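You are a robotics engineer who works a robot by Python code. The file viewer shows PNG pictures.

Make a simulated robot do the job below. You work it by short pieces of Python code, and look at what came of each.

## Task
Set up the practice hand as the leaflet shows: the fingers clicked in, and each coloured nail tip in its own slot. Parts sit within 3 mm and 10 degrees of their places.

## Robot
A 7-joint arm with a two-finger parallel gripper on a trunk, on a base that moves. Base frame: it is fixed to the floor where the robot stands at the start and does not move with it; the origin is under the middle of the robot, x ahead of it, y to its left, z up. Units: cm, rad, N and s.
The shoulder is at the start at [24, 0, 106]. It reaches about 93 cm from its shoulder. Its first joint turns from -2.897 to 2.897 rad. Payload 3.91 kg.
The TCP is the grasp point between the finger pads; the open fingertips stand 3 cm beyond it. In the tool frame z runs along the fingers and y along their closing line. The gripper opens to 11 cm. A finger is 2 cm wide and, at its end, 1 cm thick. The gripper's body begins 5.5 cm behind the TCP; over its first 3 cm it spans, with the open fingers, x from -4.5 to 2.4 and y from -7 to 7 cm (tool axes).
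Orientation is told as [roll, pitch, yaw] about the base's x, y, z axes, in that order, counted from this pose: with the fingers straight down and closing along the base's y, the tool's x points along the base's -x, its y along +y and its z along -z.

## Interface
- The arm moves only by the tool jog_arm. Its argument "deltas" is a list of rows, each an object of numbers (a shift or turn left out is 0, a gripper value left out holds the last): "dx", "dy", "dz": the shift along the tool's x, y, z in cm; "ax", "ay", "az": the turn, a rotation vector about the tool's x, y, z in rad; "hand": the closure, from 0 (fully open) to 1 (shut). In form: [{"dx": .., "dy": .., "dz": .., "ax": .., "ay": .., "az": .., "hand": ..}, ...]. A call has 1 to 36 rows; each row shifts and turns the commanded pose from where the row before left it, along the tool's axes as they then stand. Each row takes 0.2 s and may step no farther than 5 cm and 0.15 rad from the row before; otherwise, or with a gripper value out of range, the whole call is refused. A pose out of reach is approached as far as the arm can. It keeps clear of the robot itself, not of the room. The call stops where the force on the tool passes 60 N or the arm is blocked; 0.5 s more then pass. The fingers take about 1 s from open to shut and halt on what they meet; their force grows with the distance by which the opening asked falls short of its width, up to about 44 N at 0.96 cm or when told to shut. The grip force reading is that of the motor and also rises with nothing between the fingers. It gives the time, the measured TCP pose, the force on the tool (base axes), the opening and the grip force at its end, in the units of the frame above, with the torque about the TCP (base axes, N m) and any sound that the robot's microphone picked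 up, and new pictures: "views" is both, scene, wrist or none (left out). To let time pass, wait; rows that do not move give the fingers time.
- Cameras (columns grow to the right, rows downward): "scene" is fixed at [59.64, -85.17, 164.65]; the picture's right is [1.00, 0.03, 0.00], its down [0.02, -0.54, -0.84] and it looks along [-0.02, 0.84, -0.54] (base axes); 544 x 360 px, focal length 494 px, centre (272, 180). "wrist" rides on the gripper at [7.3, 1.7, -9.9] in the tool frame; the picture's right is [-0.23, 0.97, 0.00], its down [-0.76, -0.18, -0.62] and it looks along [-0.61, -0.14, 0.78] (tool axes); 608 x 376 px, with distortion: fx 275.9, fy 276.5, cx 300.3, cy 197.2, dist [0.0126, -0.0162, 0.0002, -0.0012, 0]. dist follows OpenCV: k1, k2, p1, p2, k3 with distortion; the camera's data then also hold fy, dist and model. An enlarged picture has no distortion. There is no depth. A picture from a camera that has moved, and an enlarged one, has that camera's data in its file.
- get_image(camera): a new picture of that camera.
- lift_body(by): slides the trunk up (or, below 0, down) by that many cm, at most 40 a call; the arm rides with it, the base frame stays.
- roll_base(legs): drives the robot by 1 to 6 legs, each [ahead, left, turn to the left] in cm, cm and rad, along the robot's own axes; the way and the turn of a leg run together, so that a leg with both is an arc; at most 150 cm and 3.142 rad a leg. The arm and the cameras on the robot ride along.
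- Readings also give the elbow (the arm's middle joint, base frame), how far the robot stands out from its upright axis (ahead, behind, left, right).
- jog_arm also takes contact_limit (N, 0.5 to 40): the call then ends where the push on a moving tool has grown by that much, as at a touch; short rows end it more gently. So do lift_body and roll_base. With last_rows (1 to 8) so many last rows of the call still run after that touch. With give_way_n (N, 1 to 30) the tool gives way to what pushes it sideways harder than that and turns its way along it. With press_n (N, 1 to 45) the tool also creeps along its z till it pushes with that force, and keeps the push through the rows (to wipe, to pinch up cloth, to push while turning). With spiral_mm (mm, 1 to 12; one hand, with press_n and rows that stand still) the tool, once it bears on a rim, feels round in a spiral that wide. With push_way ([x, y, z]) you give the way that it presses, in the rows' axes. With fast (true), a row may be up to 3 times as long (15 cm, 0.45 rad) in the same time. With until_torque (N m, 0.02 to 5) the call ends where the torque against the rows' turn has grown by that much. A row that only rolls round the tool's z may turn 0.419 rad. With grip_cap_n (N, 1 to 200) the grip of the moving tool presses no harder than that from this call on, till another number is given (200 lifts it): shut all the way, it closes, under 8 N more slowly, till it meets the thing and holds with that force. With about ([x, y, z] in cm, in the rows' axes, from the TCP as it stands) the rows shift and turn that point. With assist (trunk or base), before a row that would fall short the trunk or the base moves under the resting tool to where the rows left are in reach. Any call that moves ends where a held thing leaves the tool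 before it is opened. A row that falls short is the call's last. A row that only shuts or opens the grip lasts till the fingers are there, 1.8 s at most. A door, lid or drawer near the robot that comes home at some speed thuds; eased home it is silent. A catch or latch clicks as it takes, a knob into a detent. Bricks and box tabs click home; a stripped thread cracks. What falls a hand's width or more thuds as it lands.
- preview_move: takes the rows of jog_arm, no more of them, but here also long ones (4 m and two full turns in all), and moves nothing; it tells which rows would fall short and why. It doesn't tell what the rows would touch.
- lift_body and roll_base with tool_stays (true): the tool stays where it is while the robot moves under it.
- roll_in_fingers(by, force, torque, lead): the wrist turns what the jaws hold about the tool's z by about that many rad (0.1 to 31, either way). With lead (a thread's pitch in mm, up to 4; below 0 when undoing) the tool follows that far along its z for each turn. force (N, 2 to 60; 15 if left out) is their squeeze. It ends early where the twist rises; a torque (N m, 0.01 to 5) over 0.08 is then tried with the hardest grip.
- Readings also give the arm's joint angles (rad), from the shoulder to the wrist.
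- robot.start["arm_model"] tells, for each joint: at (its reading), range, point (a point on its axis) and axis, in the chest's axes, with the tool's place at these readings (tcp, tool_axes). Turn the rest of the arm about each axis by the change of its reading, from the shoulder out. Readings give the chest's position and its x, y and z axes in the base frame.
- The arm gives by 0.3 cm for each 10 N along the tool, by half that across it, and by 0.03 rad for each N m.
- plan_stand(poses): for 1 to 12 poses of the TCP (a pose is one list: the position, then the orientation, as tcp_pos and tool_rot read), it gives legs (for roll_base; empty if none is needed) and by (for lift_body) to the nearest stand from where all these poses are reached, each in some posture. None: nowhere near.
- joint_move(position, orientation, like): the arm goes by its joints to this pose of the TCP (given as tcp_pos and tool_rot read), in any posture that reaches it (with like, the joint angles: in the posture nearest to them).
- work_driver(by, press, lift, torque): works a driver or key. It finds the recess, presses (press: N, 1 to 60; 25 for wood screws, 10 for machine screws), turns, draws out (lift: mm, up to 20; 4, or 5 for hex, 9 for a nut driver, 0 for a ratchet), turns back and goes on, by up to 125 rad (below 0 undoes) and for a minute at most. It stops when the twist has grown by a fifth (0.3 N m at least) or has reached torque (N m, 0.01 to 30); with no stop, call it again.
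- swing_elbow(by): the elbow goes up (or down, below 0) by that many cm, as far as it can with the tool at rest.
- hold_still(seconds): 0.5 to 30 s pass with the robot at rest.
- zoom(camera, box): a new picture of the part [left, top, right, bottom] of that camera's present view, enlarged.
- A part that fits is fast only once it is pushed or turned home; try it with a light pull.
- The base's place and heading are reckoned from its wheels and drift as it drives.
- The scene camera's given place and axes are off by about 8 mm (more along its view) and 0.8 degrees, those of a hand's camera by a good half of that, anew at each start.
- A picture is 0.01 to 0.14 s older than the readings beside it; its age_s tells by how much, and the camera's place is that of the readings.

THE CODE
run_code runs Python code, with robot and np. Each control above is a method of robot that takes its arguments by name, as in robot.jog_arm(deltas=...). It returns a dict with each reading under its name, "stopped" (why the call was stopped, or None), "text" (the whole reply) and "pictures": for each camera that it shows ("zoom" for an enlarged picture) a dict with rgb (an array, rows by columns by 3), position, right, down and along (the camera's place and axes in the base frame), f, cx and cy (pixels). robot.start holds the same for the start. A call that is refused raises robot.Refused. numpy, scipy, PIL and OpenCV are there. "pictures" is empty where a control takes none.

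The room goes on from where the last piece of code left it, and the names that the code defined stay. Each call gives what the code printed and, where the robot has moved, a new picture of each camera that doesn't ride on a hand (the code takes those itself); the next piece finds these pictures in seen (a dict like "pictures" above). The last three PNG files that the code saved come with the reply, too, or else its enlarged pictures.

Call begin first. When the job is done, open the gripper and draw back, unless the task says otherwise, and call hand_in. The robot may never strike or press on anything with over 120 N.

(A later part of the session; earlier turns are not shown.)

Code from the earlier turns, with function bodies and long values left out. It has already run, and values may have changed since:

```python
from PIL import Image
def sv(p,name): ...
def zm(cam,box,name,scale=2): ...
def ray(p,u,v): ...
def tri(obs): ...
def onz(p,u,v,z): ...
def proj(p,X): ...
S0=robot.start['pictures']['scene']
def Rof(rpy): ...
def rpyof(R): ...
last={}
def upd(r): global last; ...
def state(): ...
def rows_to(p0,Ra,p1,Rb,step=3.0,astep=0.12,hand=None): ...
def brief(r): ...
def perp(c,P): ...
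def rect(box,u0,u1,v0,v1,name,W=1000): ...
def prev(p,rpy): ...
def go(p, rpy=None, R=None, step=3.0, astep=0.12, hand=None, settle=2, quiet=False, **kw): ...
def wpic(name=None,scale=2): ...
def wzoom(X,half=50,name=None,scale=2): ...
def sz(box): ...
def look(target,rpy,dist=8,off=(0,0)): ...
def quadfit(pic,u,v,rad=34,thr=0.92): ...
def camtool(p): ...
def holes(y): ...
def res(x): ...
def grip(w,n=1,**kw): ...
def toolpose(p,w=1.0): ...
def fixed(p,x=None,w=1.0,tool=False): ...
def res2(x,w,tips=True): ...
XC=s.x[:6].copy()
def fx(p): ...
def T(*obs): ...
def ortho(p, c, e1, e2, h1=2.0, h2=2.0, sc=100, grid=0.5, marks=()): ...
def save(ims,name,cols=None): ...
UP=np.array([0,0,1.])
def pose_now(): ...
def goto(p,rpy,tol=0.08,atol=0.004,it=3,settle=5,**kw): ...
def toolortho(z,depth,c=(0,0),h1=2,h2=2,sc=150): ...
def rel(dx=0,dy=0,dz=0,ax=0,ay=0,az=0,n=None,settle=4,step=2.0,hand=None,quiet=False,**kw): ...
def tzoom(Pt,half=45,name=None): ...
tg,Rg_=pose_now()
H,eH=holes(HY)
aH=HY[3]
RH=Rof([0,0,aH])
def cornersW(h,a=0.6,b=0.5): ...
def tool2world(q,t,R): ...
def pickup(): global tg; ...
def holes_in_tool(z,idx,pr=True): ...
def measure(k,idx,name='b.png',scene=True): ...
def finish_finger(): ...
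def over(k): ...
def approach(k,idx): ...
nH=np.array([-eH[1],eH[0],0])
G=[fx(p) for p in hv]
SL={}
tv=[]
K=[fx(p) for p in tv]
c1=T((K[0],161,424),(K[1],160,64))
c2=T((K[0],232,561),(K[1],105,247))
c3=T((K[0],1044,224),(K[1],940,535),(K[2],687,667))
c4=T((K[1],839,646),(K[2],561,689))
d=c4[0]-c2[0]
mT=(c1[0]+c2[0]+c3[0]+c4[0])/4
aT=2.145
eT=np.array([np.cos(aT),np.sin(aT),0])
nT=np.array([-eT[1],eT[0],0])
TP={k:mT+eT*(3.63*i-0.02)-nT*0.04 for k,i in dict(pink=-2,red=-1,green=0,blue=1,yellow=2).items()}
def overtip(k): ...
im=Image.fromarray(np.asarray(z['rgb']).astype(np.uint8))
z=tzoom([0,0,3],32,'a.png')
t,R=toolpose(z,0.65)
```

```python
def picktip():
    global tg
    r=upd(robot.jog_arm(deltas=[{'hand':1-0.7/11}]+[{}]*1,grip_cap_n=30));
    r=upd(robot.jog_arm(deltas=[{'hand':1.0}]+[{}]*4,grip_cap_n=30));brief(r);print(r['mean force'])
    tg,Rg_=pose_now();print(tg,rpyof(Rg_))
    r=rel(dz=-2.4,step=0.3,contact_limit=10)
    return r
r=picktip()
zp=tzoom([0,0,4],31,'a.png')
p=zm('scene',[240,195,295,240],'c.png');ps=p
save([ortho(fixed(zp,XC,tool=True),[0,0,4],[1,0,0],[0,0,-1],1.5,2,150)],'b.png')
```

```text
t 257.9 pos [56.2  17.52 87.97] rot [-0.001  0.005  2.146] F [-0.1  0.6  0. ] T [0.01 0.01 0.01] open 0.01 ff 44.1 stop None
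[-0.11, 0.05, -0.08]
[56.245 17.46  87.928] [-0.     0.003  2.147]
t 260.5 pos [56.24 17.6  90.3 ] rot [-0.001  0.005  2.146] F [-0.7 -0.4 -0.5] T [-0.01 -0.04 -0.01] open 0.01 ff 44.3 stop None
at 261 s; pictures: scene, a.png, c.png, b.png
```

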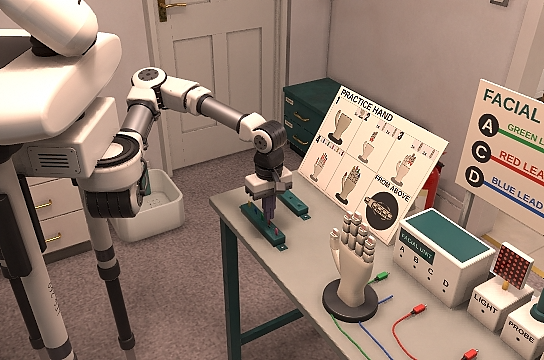

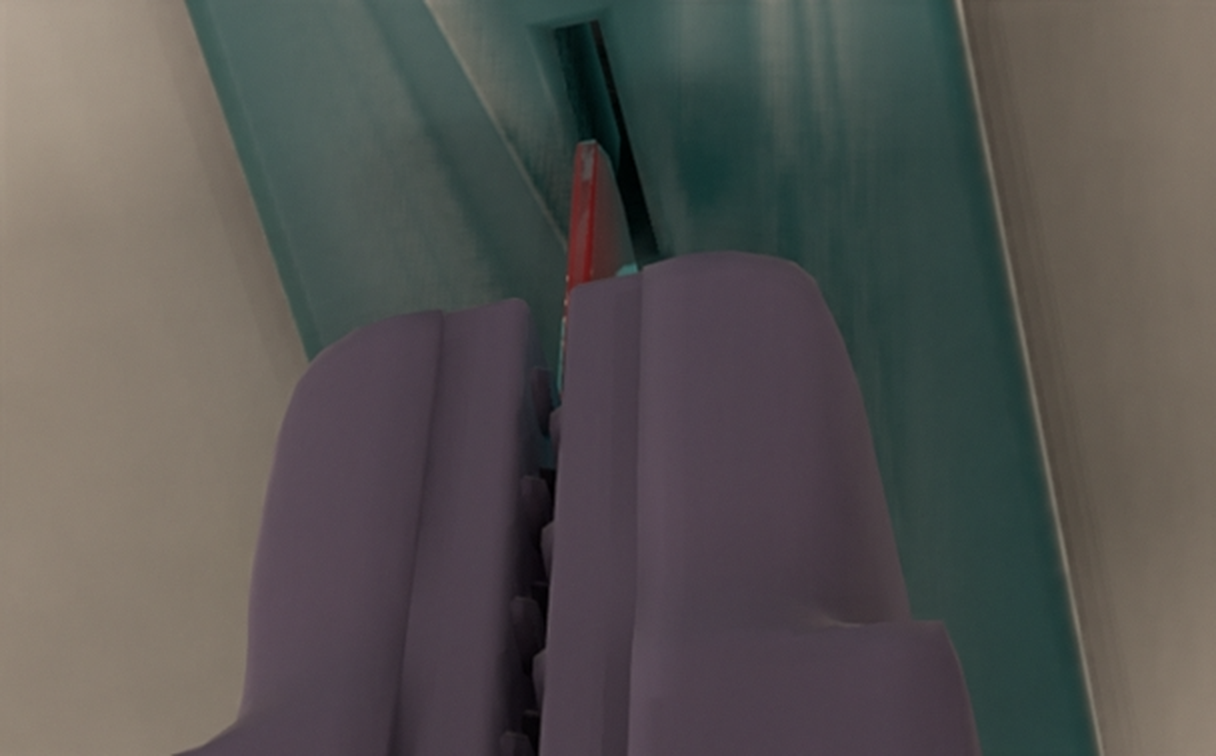

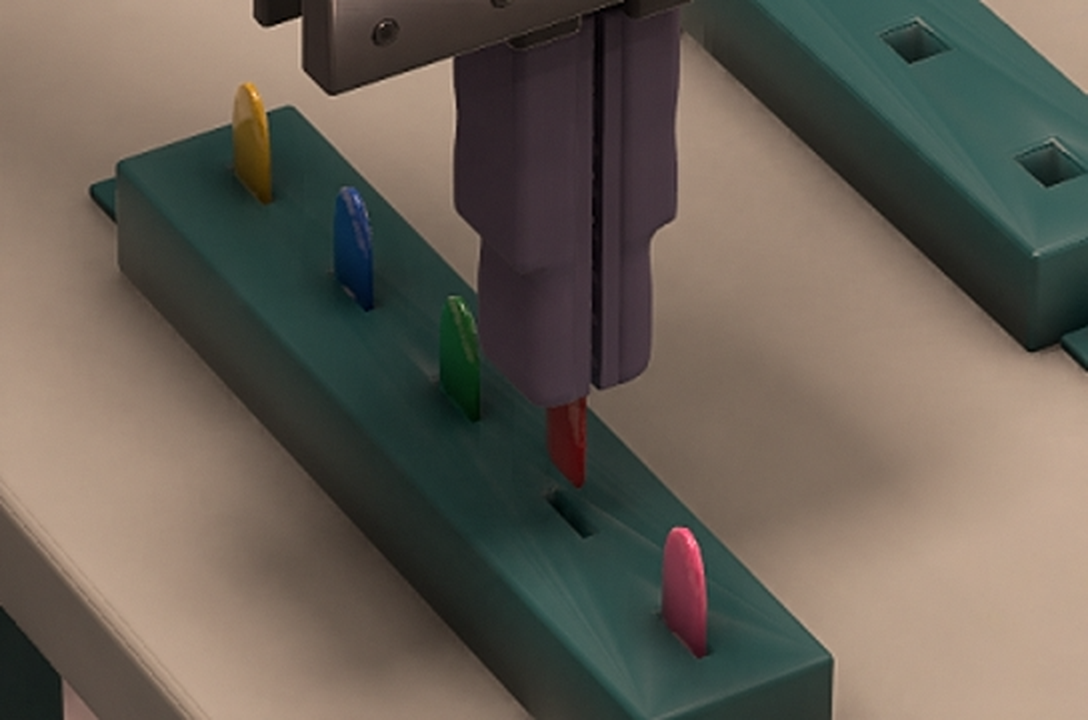

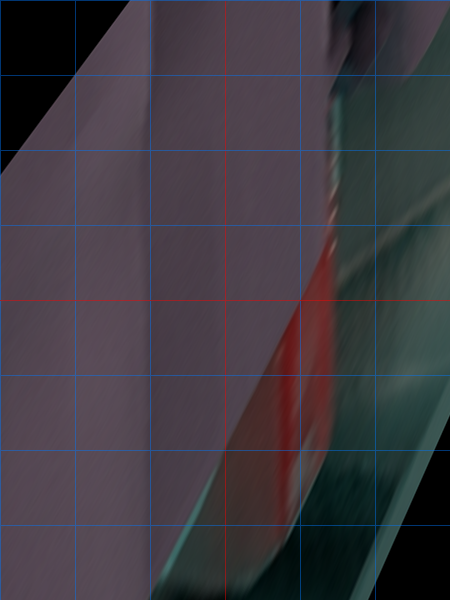

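```python
t,R=toolpose(zp,0.65);qw=fx(zp)
Xs=onz(qw,571/2,19/2,84.05);print(Xs,R.T@(Xs-t))
ps2=dict(ps);d=np.array([589,534])/2-proj(ps,Xs);ps2['cx']+=d[0];ps2['cy']+=d[1]
X,e=tri([(ps2,581/2,486/2),(qw,587/2,141/2)]);print(R.T@(X-t),e)
qt=fixed(zp,XC,tool=True)
for dep in (4.6,4.8,5.0,5.2): print(onz(qt,587/2,141/2,dep))
im=Image.fromarray(np.asarray(ps['rgb']).astype(np.uint8)).crop((250,180,330,280)).resize((800,1000),Image.BICUBIC);im.save('a.png')
```

```text
[56.564 16.954 84.05 ] [ 0.74  -0.048  6.262]
[ 0.51  -0.022  5.4  ] [0.018, 0.018]
[0.865 0.105 4.6  ]
[0.773 0.076 4.8  ]
[0.681 0.048 5.   ]
[0.59 0.02 5.2 ]
at 261 s; pictures: a.png
```

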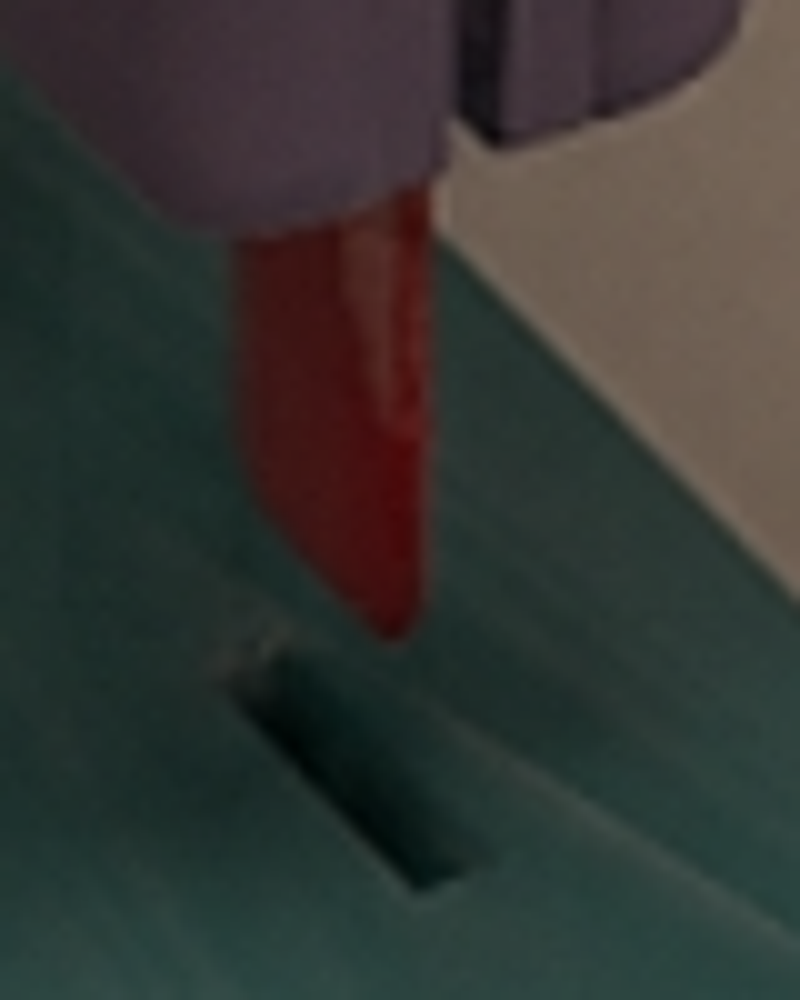

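```python
SLT={k:np.r_[v[:2],v[2]+0.1] for k,v in SL.items()}
SLT['thumb'][:2]-=0.05*nH[:2]
tip=np.array([0.0,0.0,5.35])
def slotview(k,name='b.png',sbox=None,half=32):
    z=tzoom([0.2,0,last['tcp_pos'][2]-SLT[k][2]],half)
    t,R=toolpose(z,0.65);dep=t[2]-SLT[k][2]
    print('slot by world',R.T@(SLT[k]-t),'gap',dep-tip[2])
    im=ortho(fixed(z,XC,tool=True),[0,0,dep],[1,0,0],[0,-1,0],1.5,1.0,300,grid=0.25)
    save([im],name)
    u,v=proj(S0,SLT[k]+[0,0,1])+np.array([-2.5,7.5])
    zm('scene',[int(u-25),int(v-22),int(u+25),int(v+22)],'c.png')
    return z
def carry(k,xoff=0,gap=2.0):
    p_=last['tcp_pos']
    r=go([p_[0],p_[1],116],[0,0,aH],settle=1,quiet=True)
    tgt=SLT[k]-RH@tip+RH[:,0]*xoff
    r=go([tgt[0],tgt[1],116],[0,0,aH],settle=3)
    z=wzoom(H[1]+[0,0,4],100,'a.png')
    return tgt
tgt=carry('thumb')
```

```text
t 265.1 pos [ 70.7   -0.39 115.92] rot [ 0.002 -0.001  2.176] F [-0.2 -0.7 -0.4] T [-0.01  0.01 -0.01] open 0.01 ff 44.5 stop None
at 265 s; pictures: scene, a.png
```

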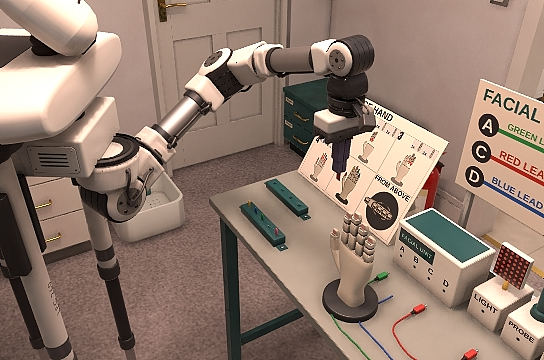

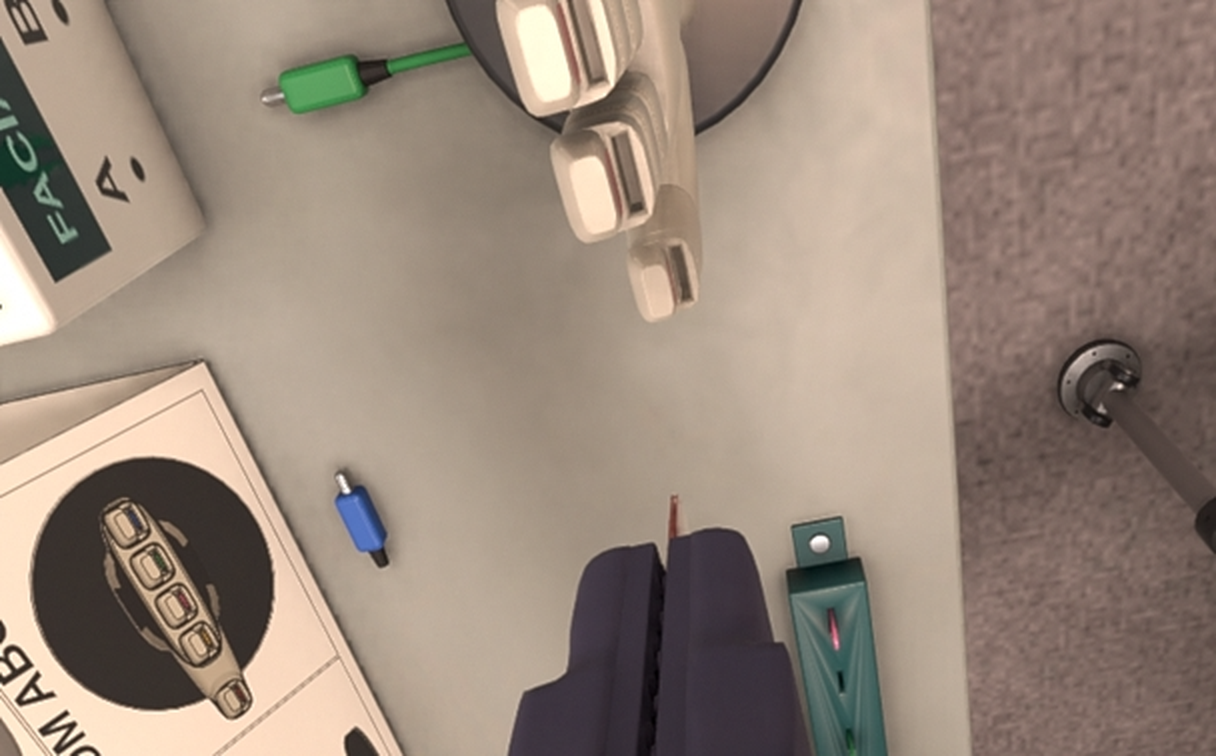

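```python
r=go(tgt+[0,0,2.0],[0,0,aH],step=0.6,settle=5,contact_limit=3)
z=slotview('thumb')
```

```text
t 271.1 pos [ 71.02  -0.28 104.31] rot [ 0.002 -0.001  2.176] F [ 0.7 -0.1 -0.2] T [ 0.01 -0.01 -0.04] open 0.01 ff 43.7 stop None
slot by world [0.038 0.055 7.504] gap 2.1535543827859076
at 271 s; pictures: scene, b.png, c.png
```

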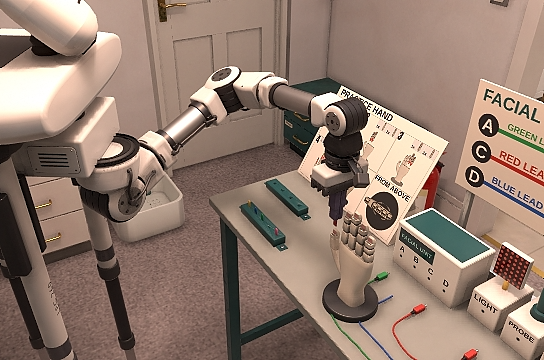

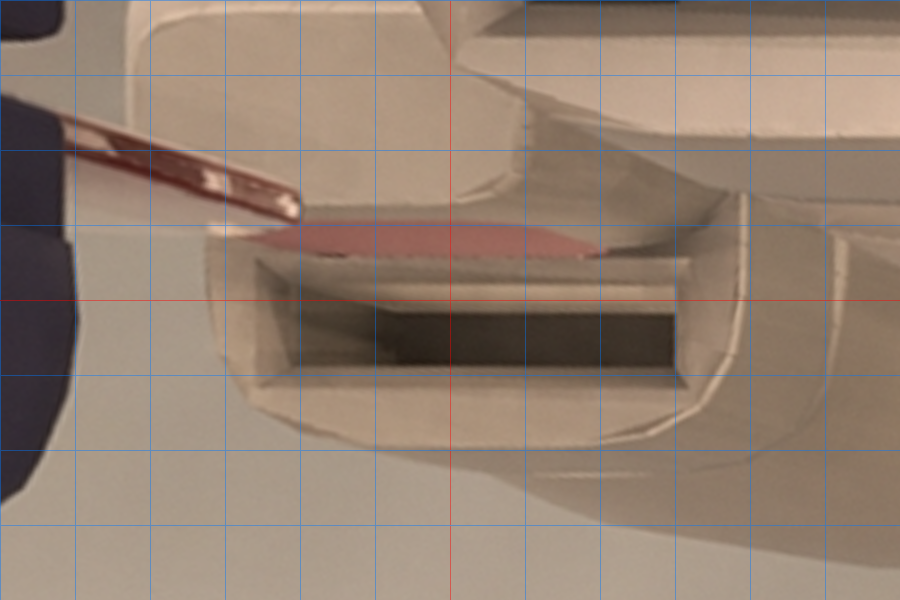

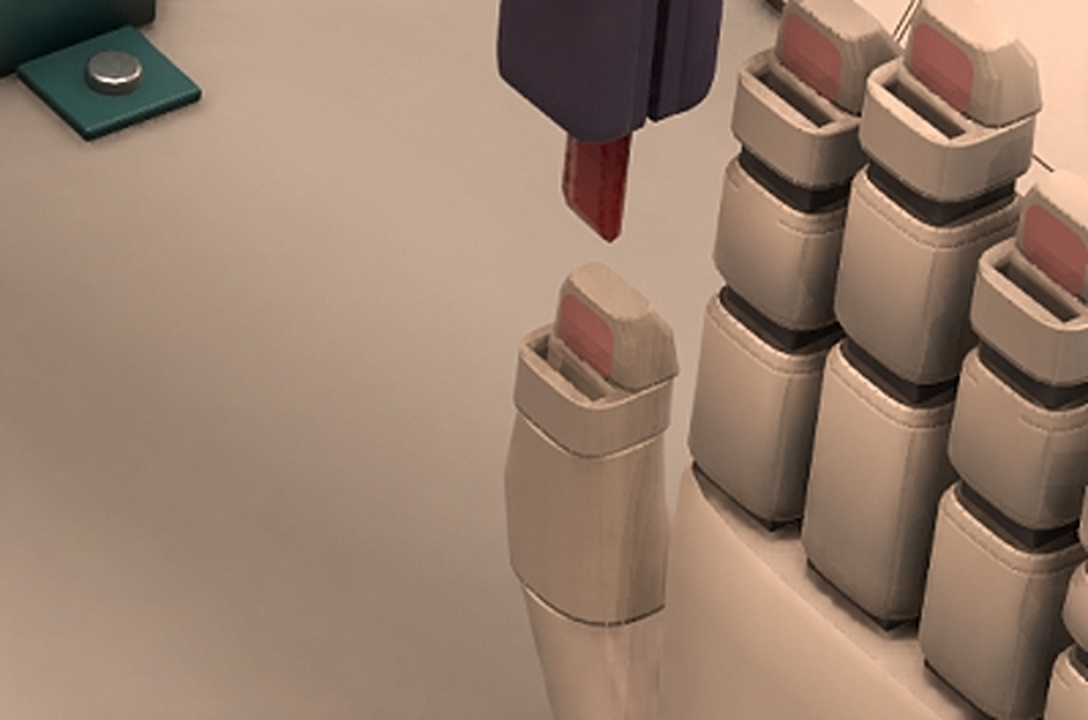

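```python
r=rel(dx=0.07,dy=0.07,dz=1.75,step=0.25,contact_limit=2.5,settle=5)
z=slotview('thumb')
```

```text
t 273.9 pos [ 71.15  -0.39 102.57] rot [ 0.002 -0.001  2.176] F [ 0.3  0.3 -0.1] T [-0.02  0.    0.02] open 0.01 ff 43.4 stop None
slot by world [-0.092  0.122  5.744] gap 0.3935721277931865
at 274 s; pictures: scene, b.png, c.png
```

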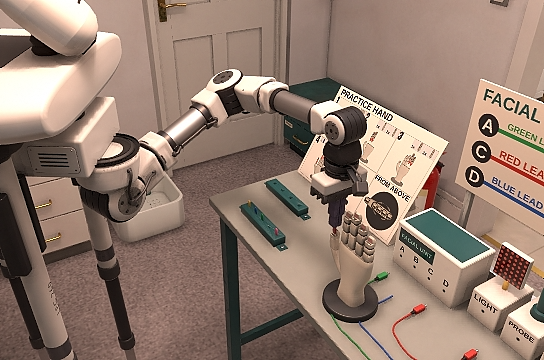

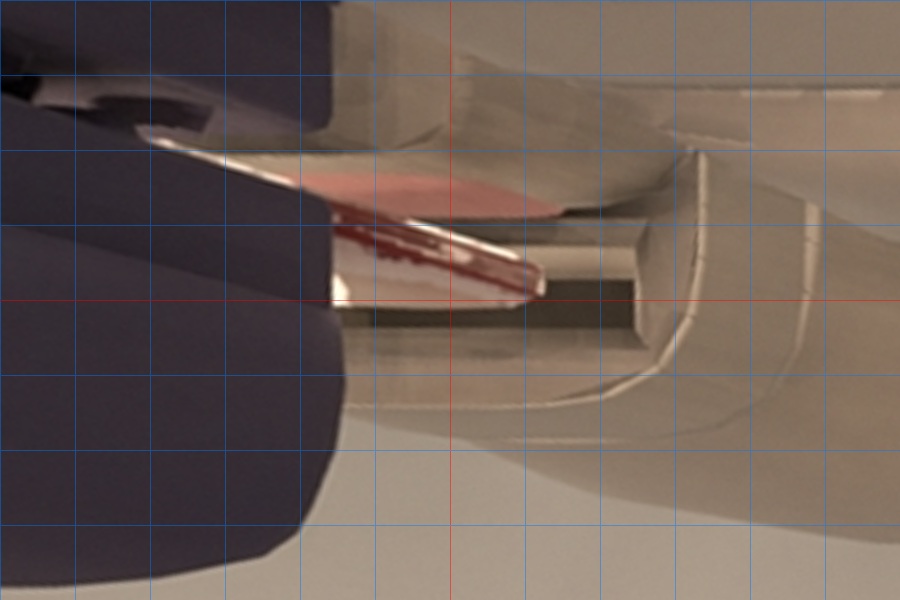

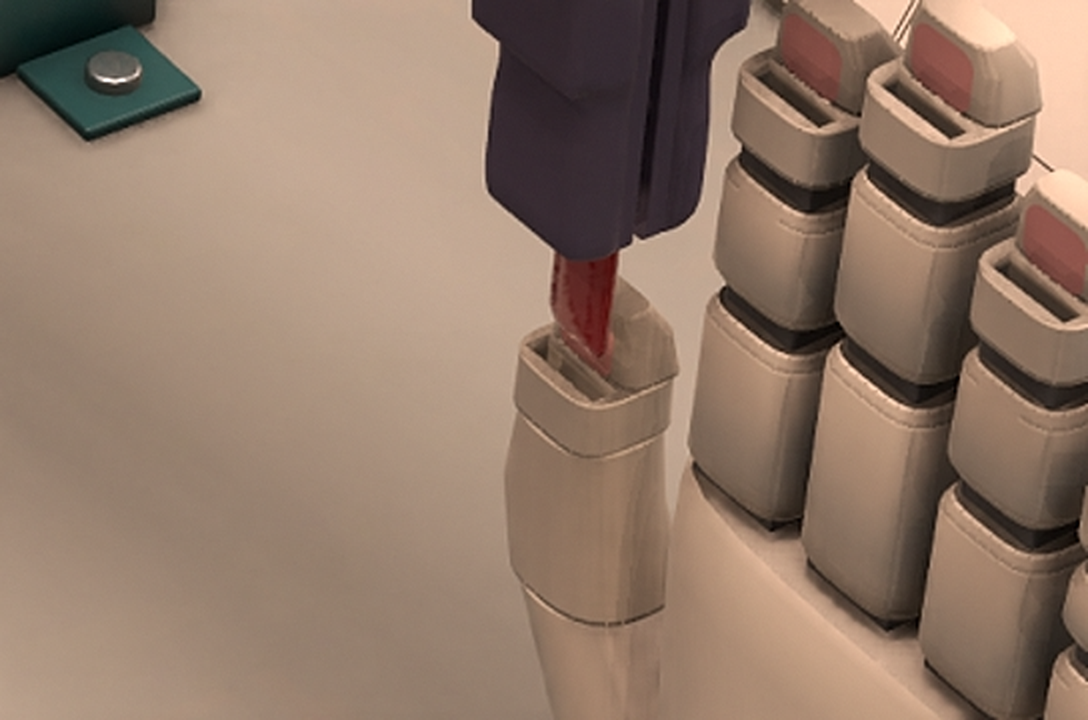

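```python
r=rel(dx=-0.06,dy=-0.05,n=1,settle=3,contact_limit=3)
r=rel(dz=1.6,step=0.1,contact_limit=3,settle=3)
z=slotview('thumb')
```

```text
t 274.9 pos [ 71.15  -0.39 102.57] rot [ 0.002 -0.001  2.176] F [-0.4  0.7 -0.1] T [-0.01  0.02  0.  ] open 0.01 ff 44.3 stop None
t 278.9 pos [ 71.03  -0.27 100.92] rot [ 0.002 -0.003  2.176] F [-0.4  0.5 -0.3] T [ 0.01  0.01 -0.01] open 0.01 ff 44.2 stop stopped in row 17: the force on the tool changed by as much as was asked; the commanded pose now lies on the row's line, as far along as the tool got
slot by world [-0.027  0.139  4.265] gap -1.0856899291848716
at 279 s; pictures: scene, b.png, c.png
```

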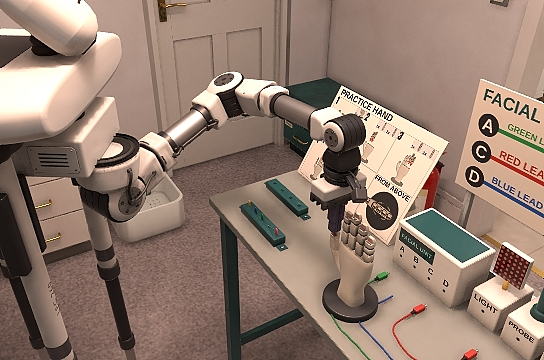

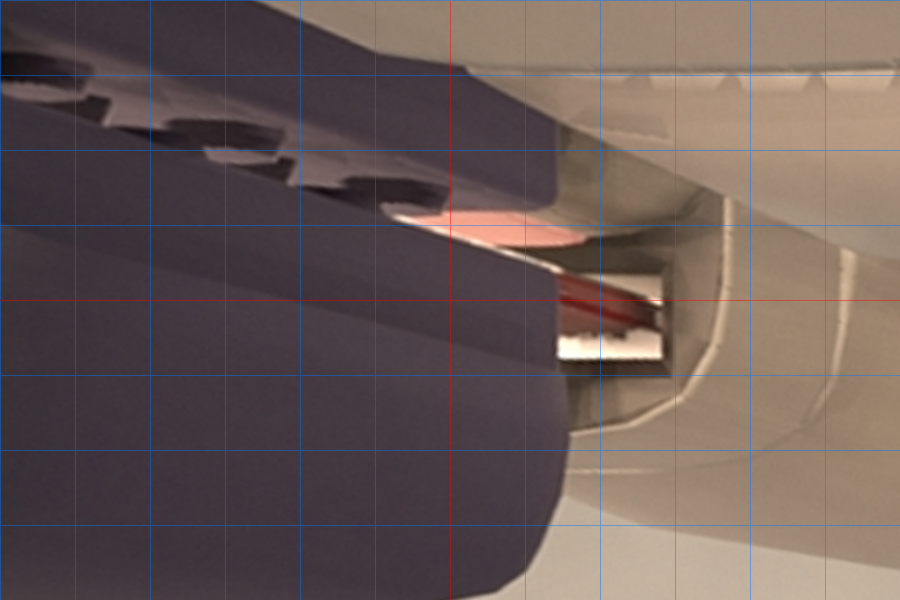

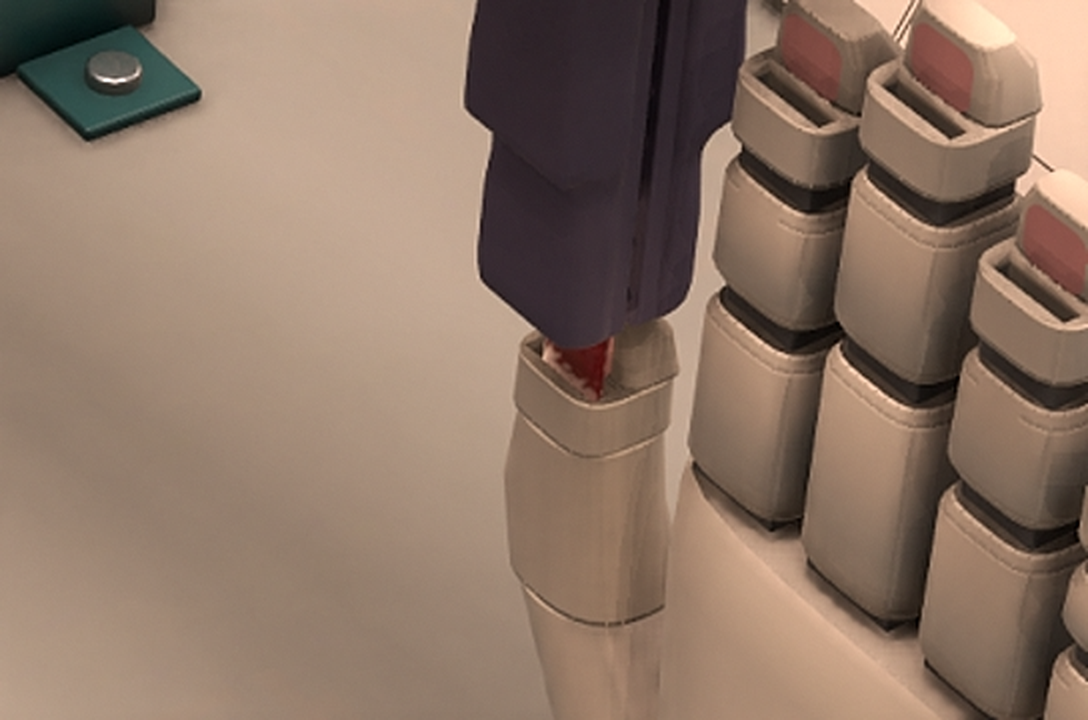

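```python
r=grip(1.2,2);brief(r)
r=rel(dz=-3,step=0.5,contact_limit=3)
z=slotview('thumb')
pT=zm('scene',[315,215,365,260],'a.png')
```

```text
t 280.0 pos [ 71.03  -0.27 100.92] rot [ 0.002 -0.003  2.176] F [0.2 0.8 0.4] T [ 0.    0.02 -0.02] open 1.23 ff 0.0 stop None
t 282.2 pos [ 71.17  -0.31 103.86] rot [ 0.002 -0.001  2.176] F [0.1 0.7 0.6] T [0.   0.   0.03] open 1.23 ff 0.0 stop None
slot by world [-0.087  0.188  7.105] gap 1.7548884522265613
at 282 s; pictures: scene, b.png, c.png, a.png
```

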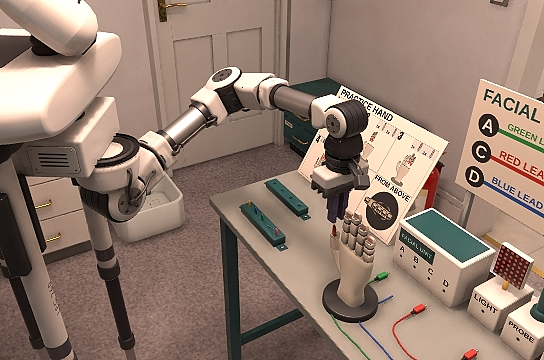

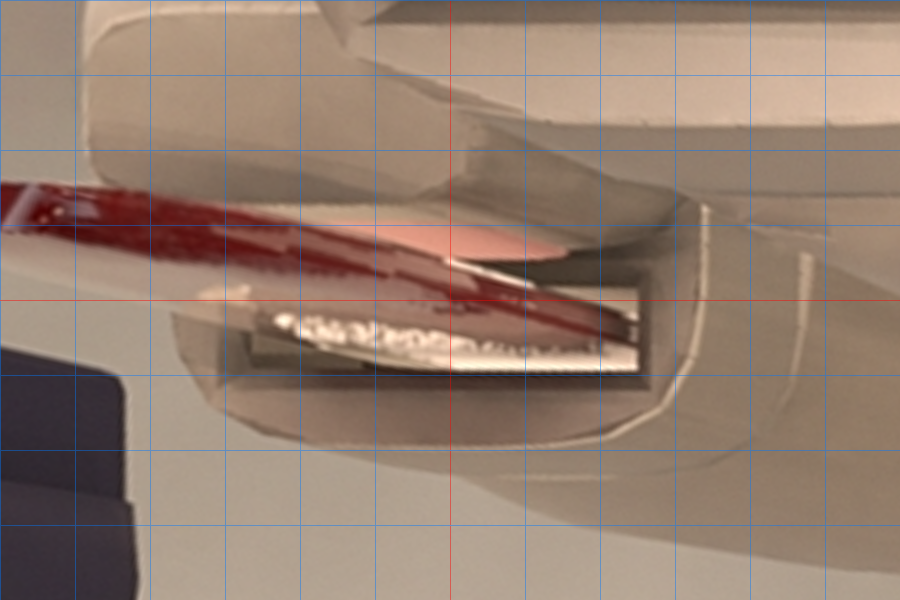

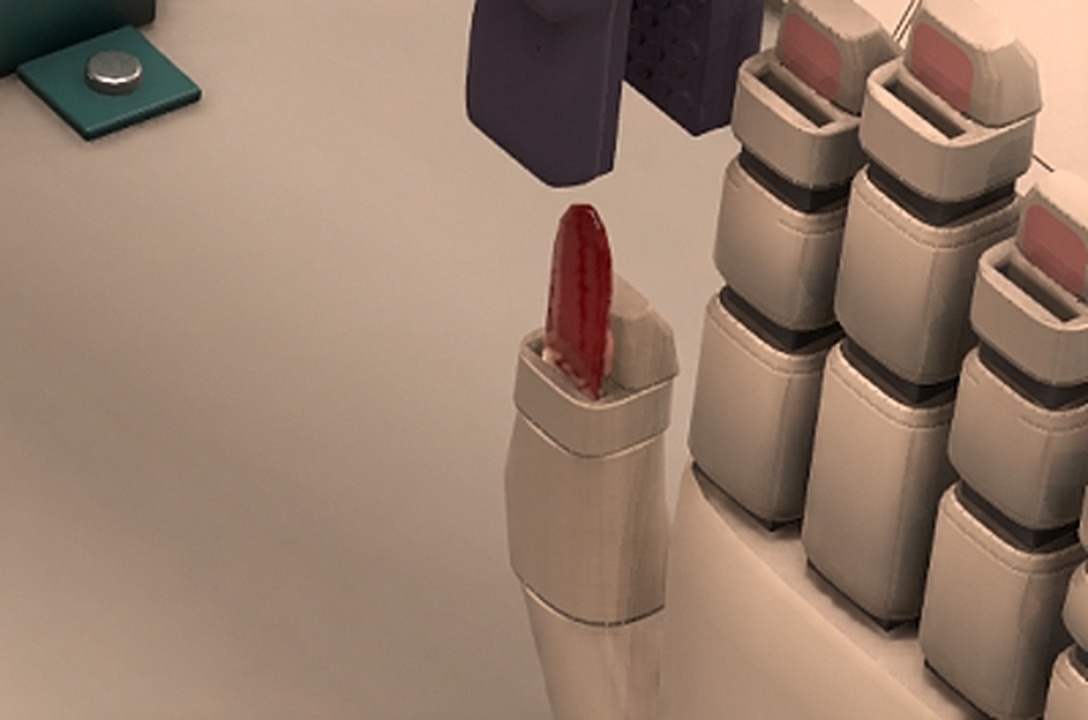

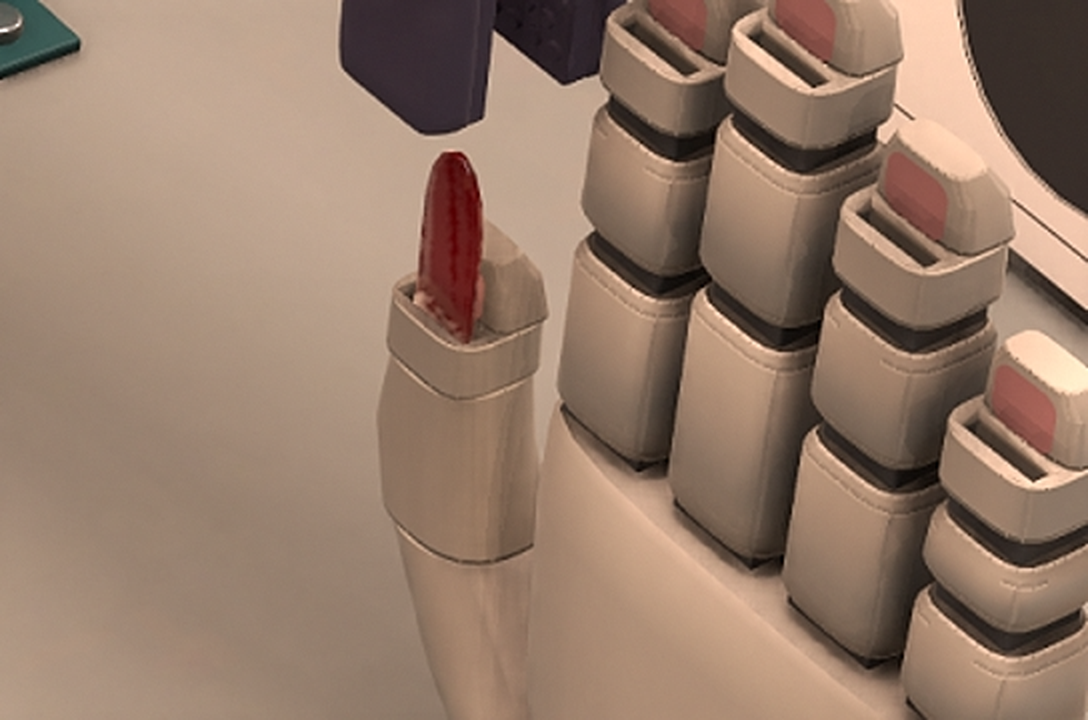

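```python
def leave():
    r=rel(dz=-(113.5-last['tcp_pos'][2]),step=1,contact_limit=4);return r
r=leave()
z=overtip('yellow')
```

```text
t 287.0 pos [ 71.09  -0.11 113.45] rot [ 0.002 -0.001  2.176] F [-0.7  0.7 -0.6] T [ 0.   -0.04 -0.01] open 1.23 ff 0.0 stop None
t 294.2 pos [50.29 26.7  90.23] rot [0.003 0.001 2.146] F [-0.4 -0.3 -0.4] T [0.   0.03 0.02] open 2.01 ff 0.2 stop None
[50.271 26.627 90.175] [ 0.119 -0.126  6.128]
at 294 s; pictures: scene, c.png
```

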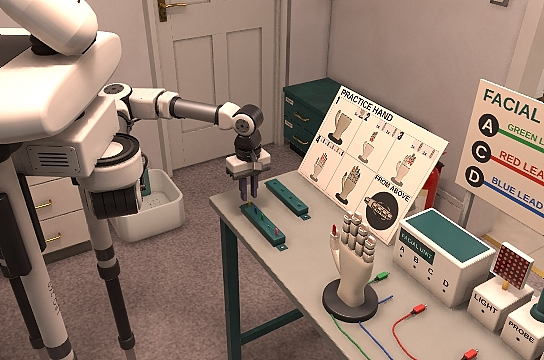

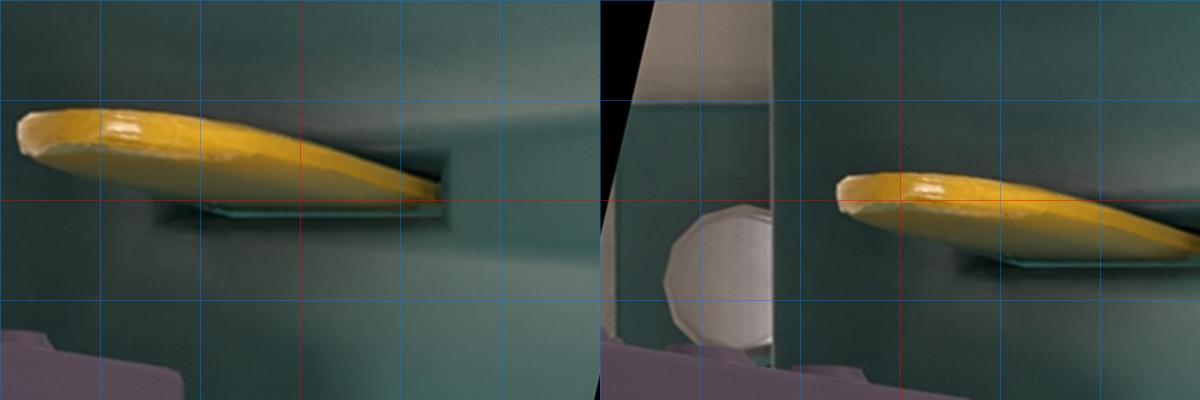

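```python
def tipcheck():
    z=tzoom([0,0,3],32)
    t,R=toolpose(z,0.65);print(t)
    save([toolortho(z,t[2]-84.05,h1=1.5,h2=1,sc=200),toolortho(z,t[2]-86.0,h1=1.5,h2=1,sc=200)],'b.png')
r=rel(dx=0.03,dy=-0.04,dz=2.15,step=0.4,contact_limit=4,settle=5)
tipcheck()
```

```text
t 296.6 pos [50.45 26.49 87.99] rot [0.003 0.001 2.146] F [-0.3 -0.1  0.2] T [ 0.   -0.01  0.  ] open 2.01 ff 0.1 stop None
[50.411 26.562 88.001]
at 297 s; pictures: scene, b.png
```

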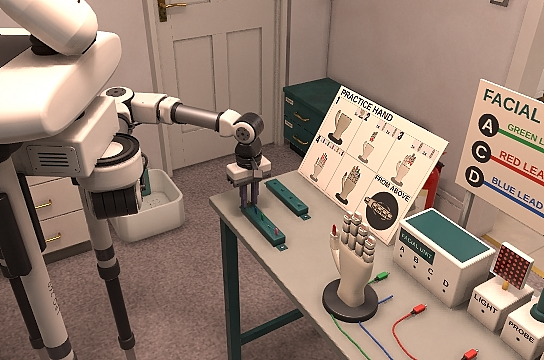

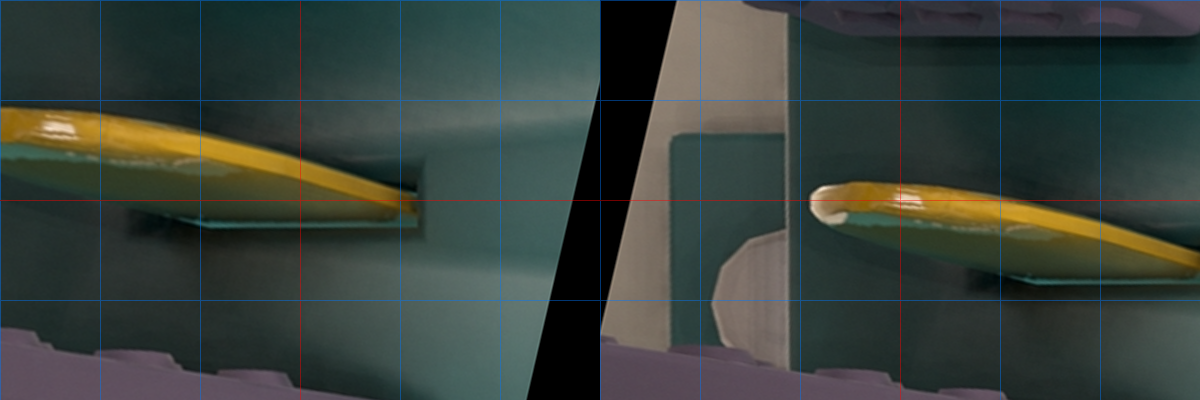

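```python
def tipmeasure():
    zp=tzoom([0,0,4.5],31)
    dep=5.35+(tg[2]-87.93)
    im=ortho(fixed(zp,XC,tool=True),[0,0,dep],[1,0,0],[0,-1,0],1.5,1.0,300,grid=0.25)
    save([im],'a.png');print('depth',dep);return dep
r=picktip()
dep=tipmeasure()
tip=np.array([-0.08,0,dep])
def carry(k,xoff=0):
    p_=last['tcp_pos']
    r=go([p_[0],p_[1],117],[0,0,aH],settle=1,quiet=True)
    tgt=SLT[k]-RH@tip+RH[:,0]*xoff
    r=go([tgt[0],tgt[1],117],[0,0,aH],settle=3)
    return tgt
tgt=carry('index',-0.2)
z=slotview('index',half=45)
```

```text
t 299.2 pos [50.45 26.49 87.99] rot [0.003 0.001 2.146] F [0.  0.5 0.1] T [0.01 0.01 0.  ] open 0.02 ff 44.0 stop None
[-0.17, -0.32, 0.01]
[50.414 26.556 88.   ] [0.004 0.001 2.146]
t 301.8 pos [50.38 26.51 90.31] rot [0.003 0.001 2.146] F [-0.4 -1.   0.4] T [ 0.02  0.01 -0.03] open 0.02 ff 43.7 stop None
depth 5.419560381283366
t 307.4 pos [ 73.1   -3.08 116.83] rot [ 0.003 -0.002  2.181] F [-0.7  0.  -0.6] T [ 0.04  0.01 -0.01] open 0.02 ff 43.9 stop None
slot by world [ 0.075  0.206 13.54 ] gap 8.120241611456416
at 307 s; pictures: scene, a.png, b.png, c.png
```

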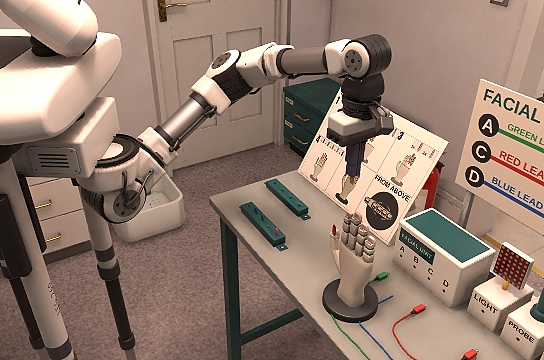

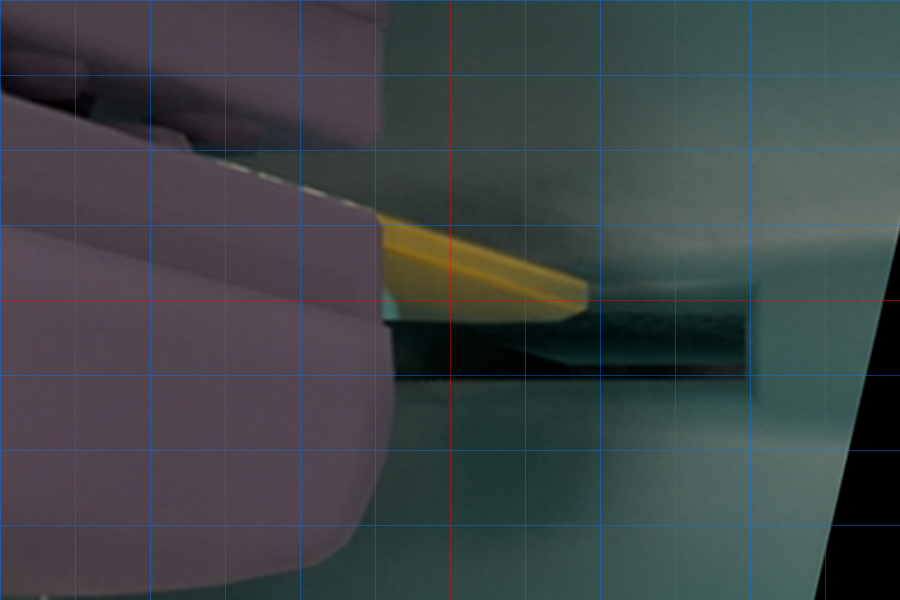

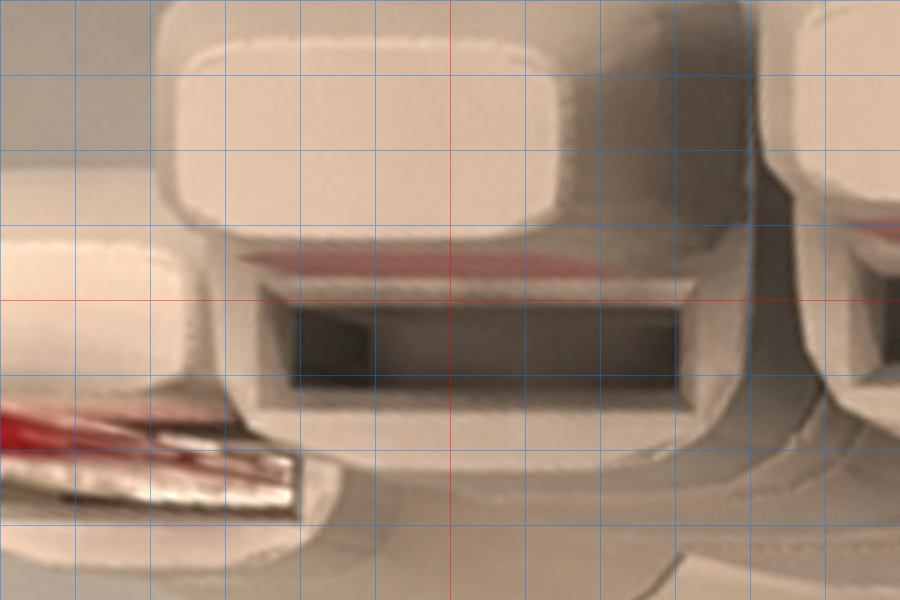

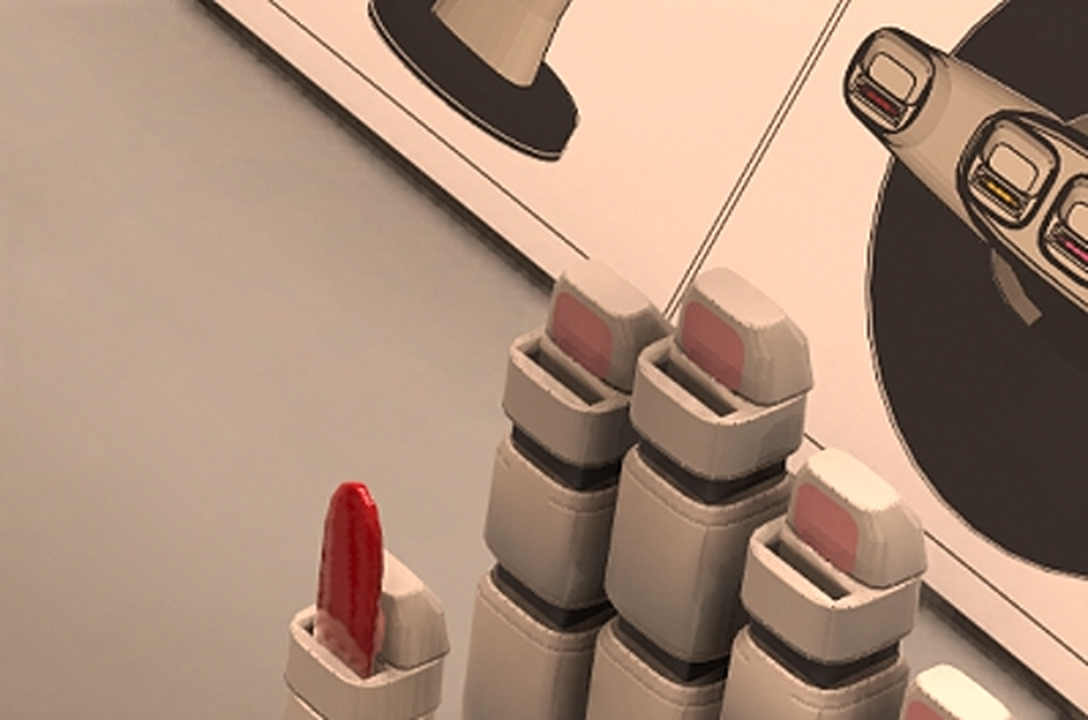

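```python
tip[0]=-0.06
r=rel(dx=0.13,dy=0.15,dz=6.5,step=0.5,contact_limit=2.5,settle=5)
z=slotview('index')
```

```text
t 311.4 pos [ 73.15  -3.41 110.39] rot [ 0.003 -0.002  2.18 ] F [ 0.2 -0.1  0.6] T [0.01 0.01 0.01] open 0.02 ff 43.9 stop None
slot by world [-0.227 -0.005  7.046] gap 1.6261649356292427
at 311 s; pictures: scene, b.png, c.png
```

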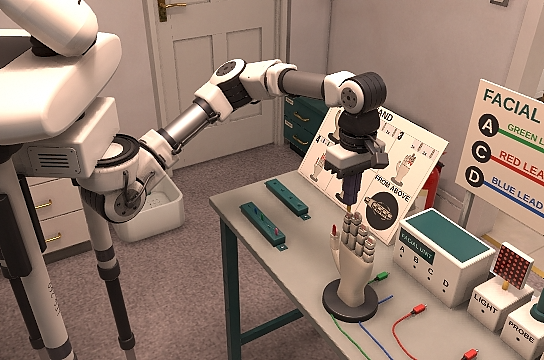

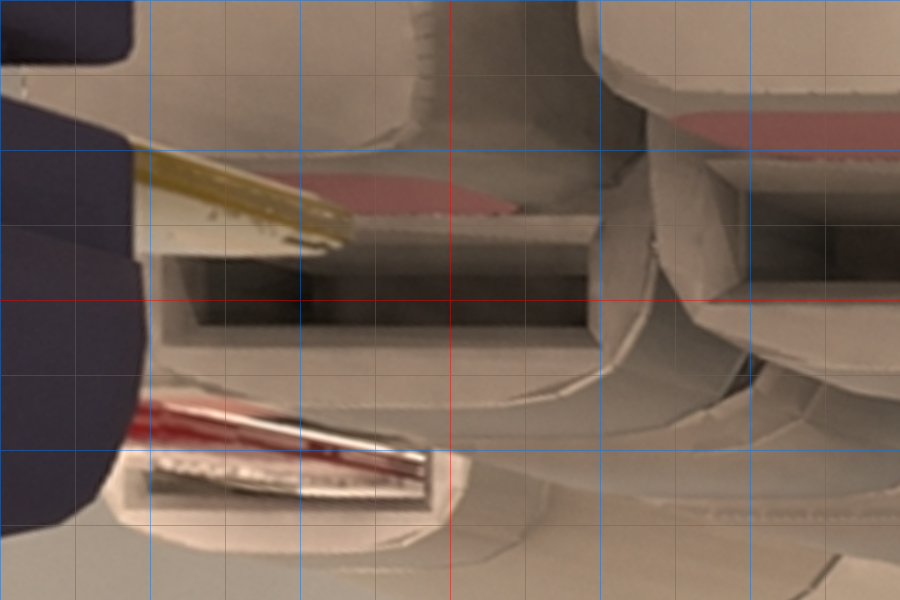

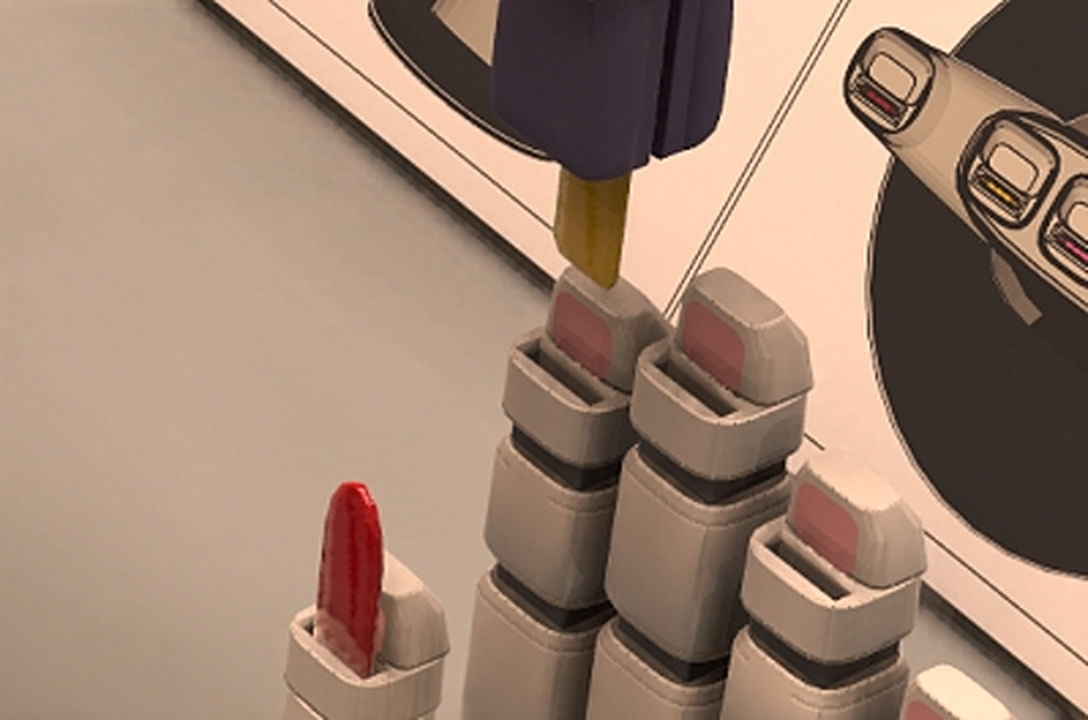

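```python
r=rel(dx=-0.165,dy=-0.06,dz=1.25,step=0.25,contact_limit=2.5,settle=5)
z=slotview('index')
```

```text
t 313.8 pos [ 73.11  -3.29 109.29] rot [ 0.003 -0.002  2.18 ] F [-0.3 -1.4  1.2] T [-0.01 -0.03  0.  ] open 0.02 ff 44.0 stop None
slot by world [-0.023  0.024  5.803] gap 0.38324653768020234
at 314 s; pictures: scene, b.png, c.png
```

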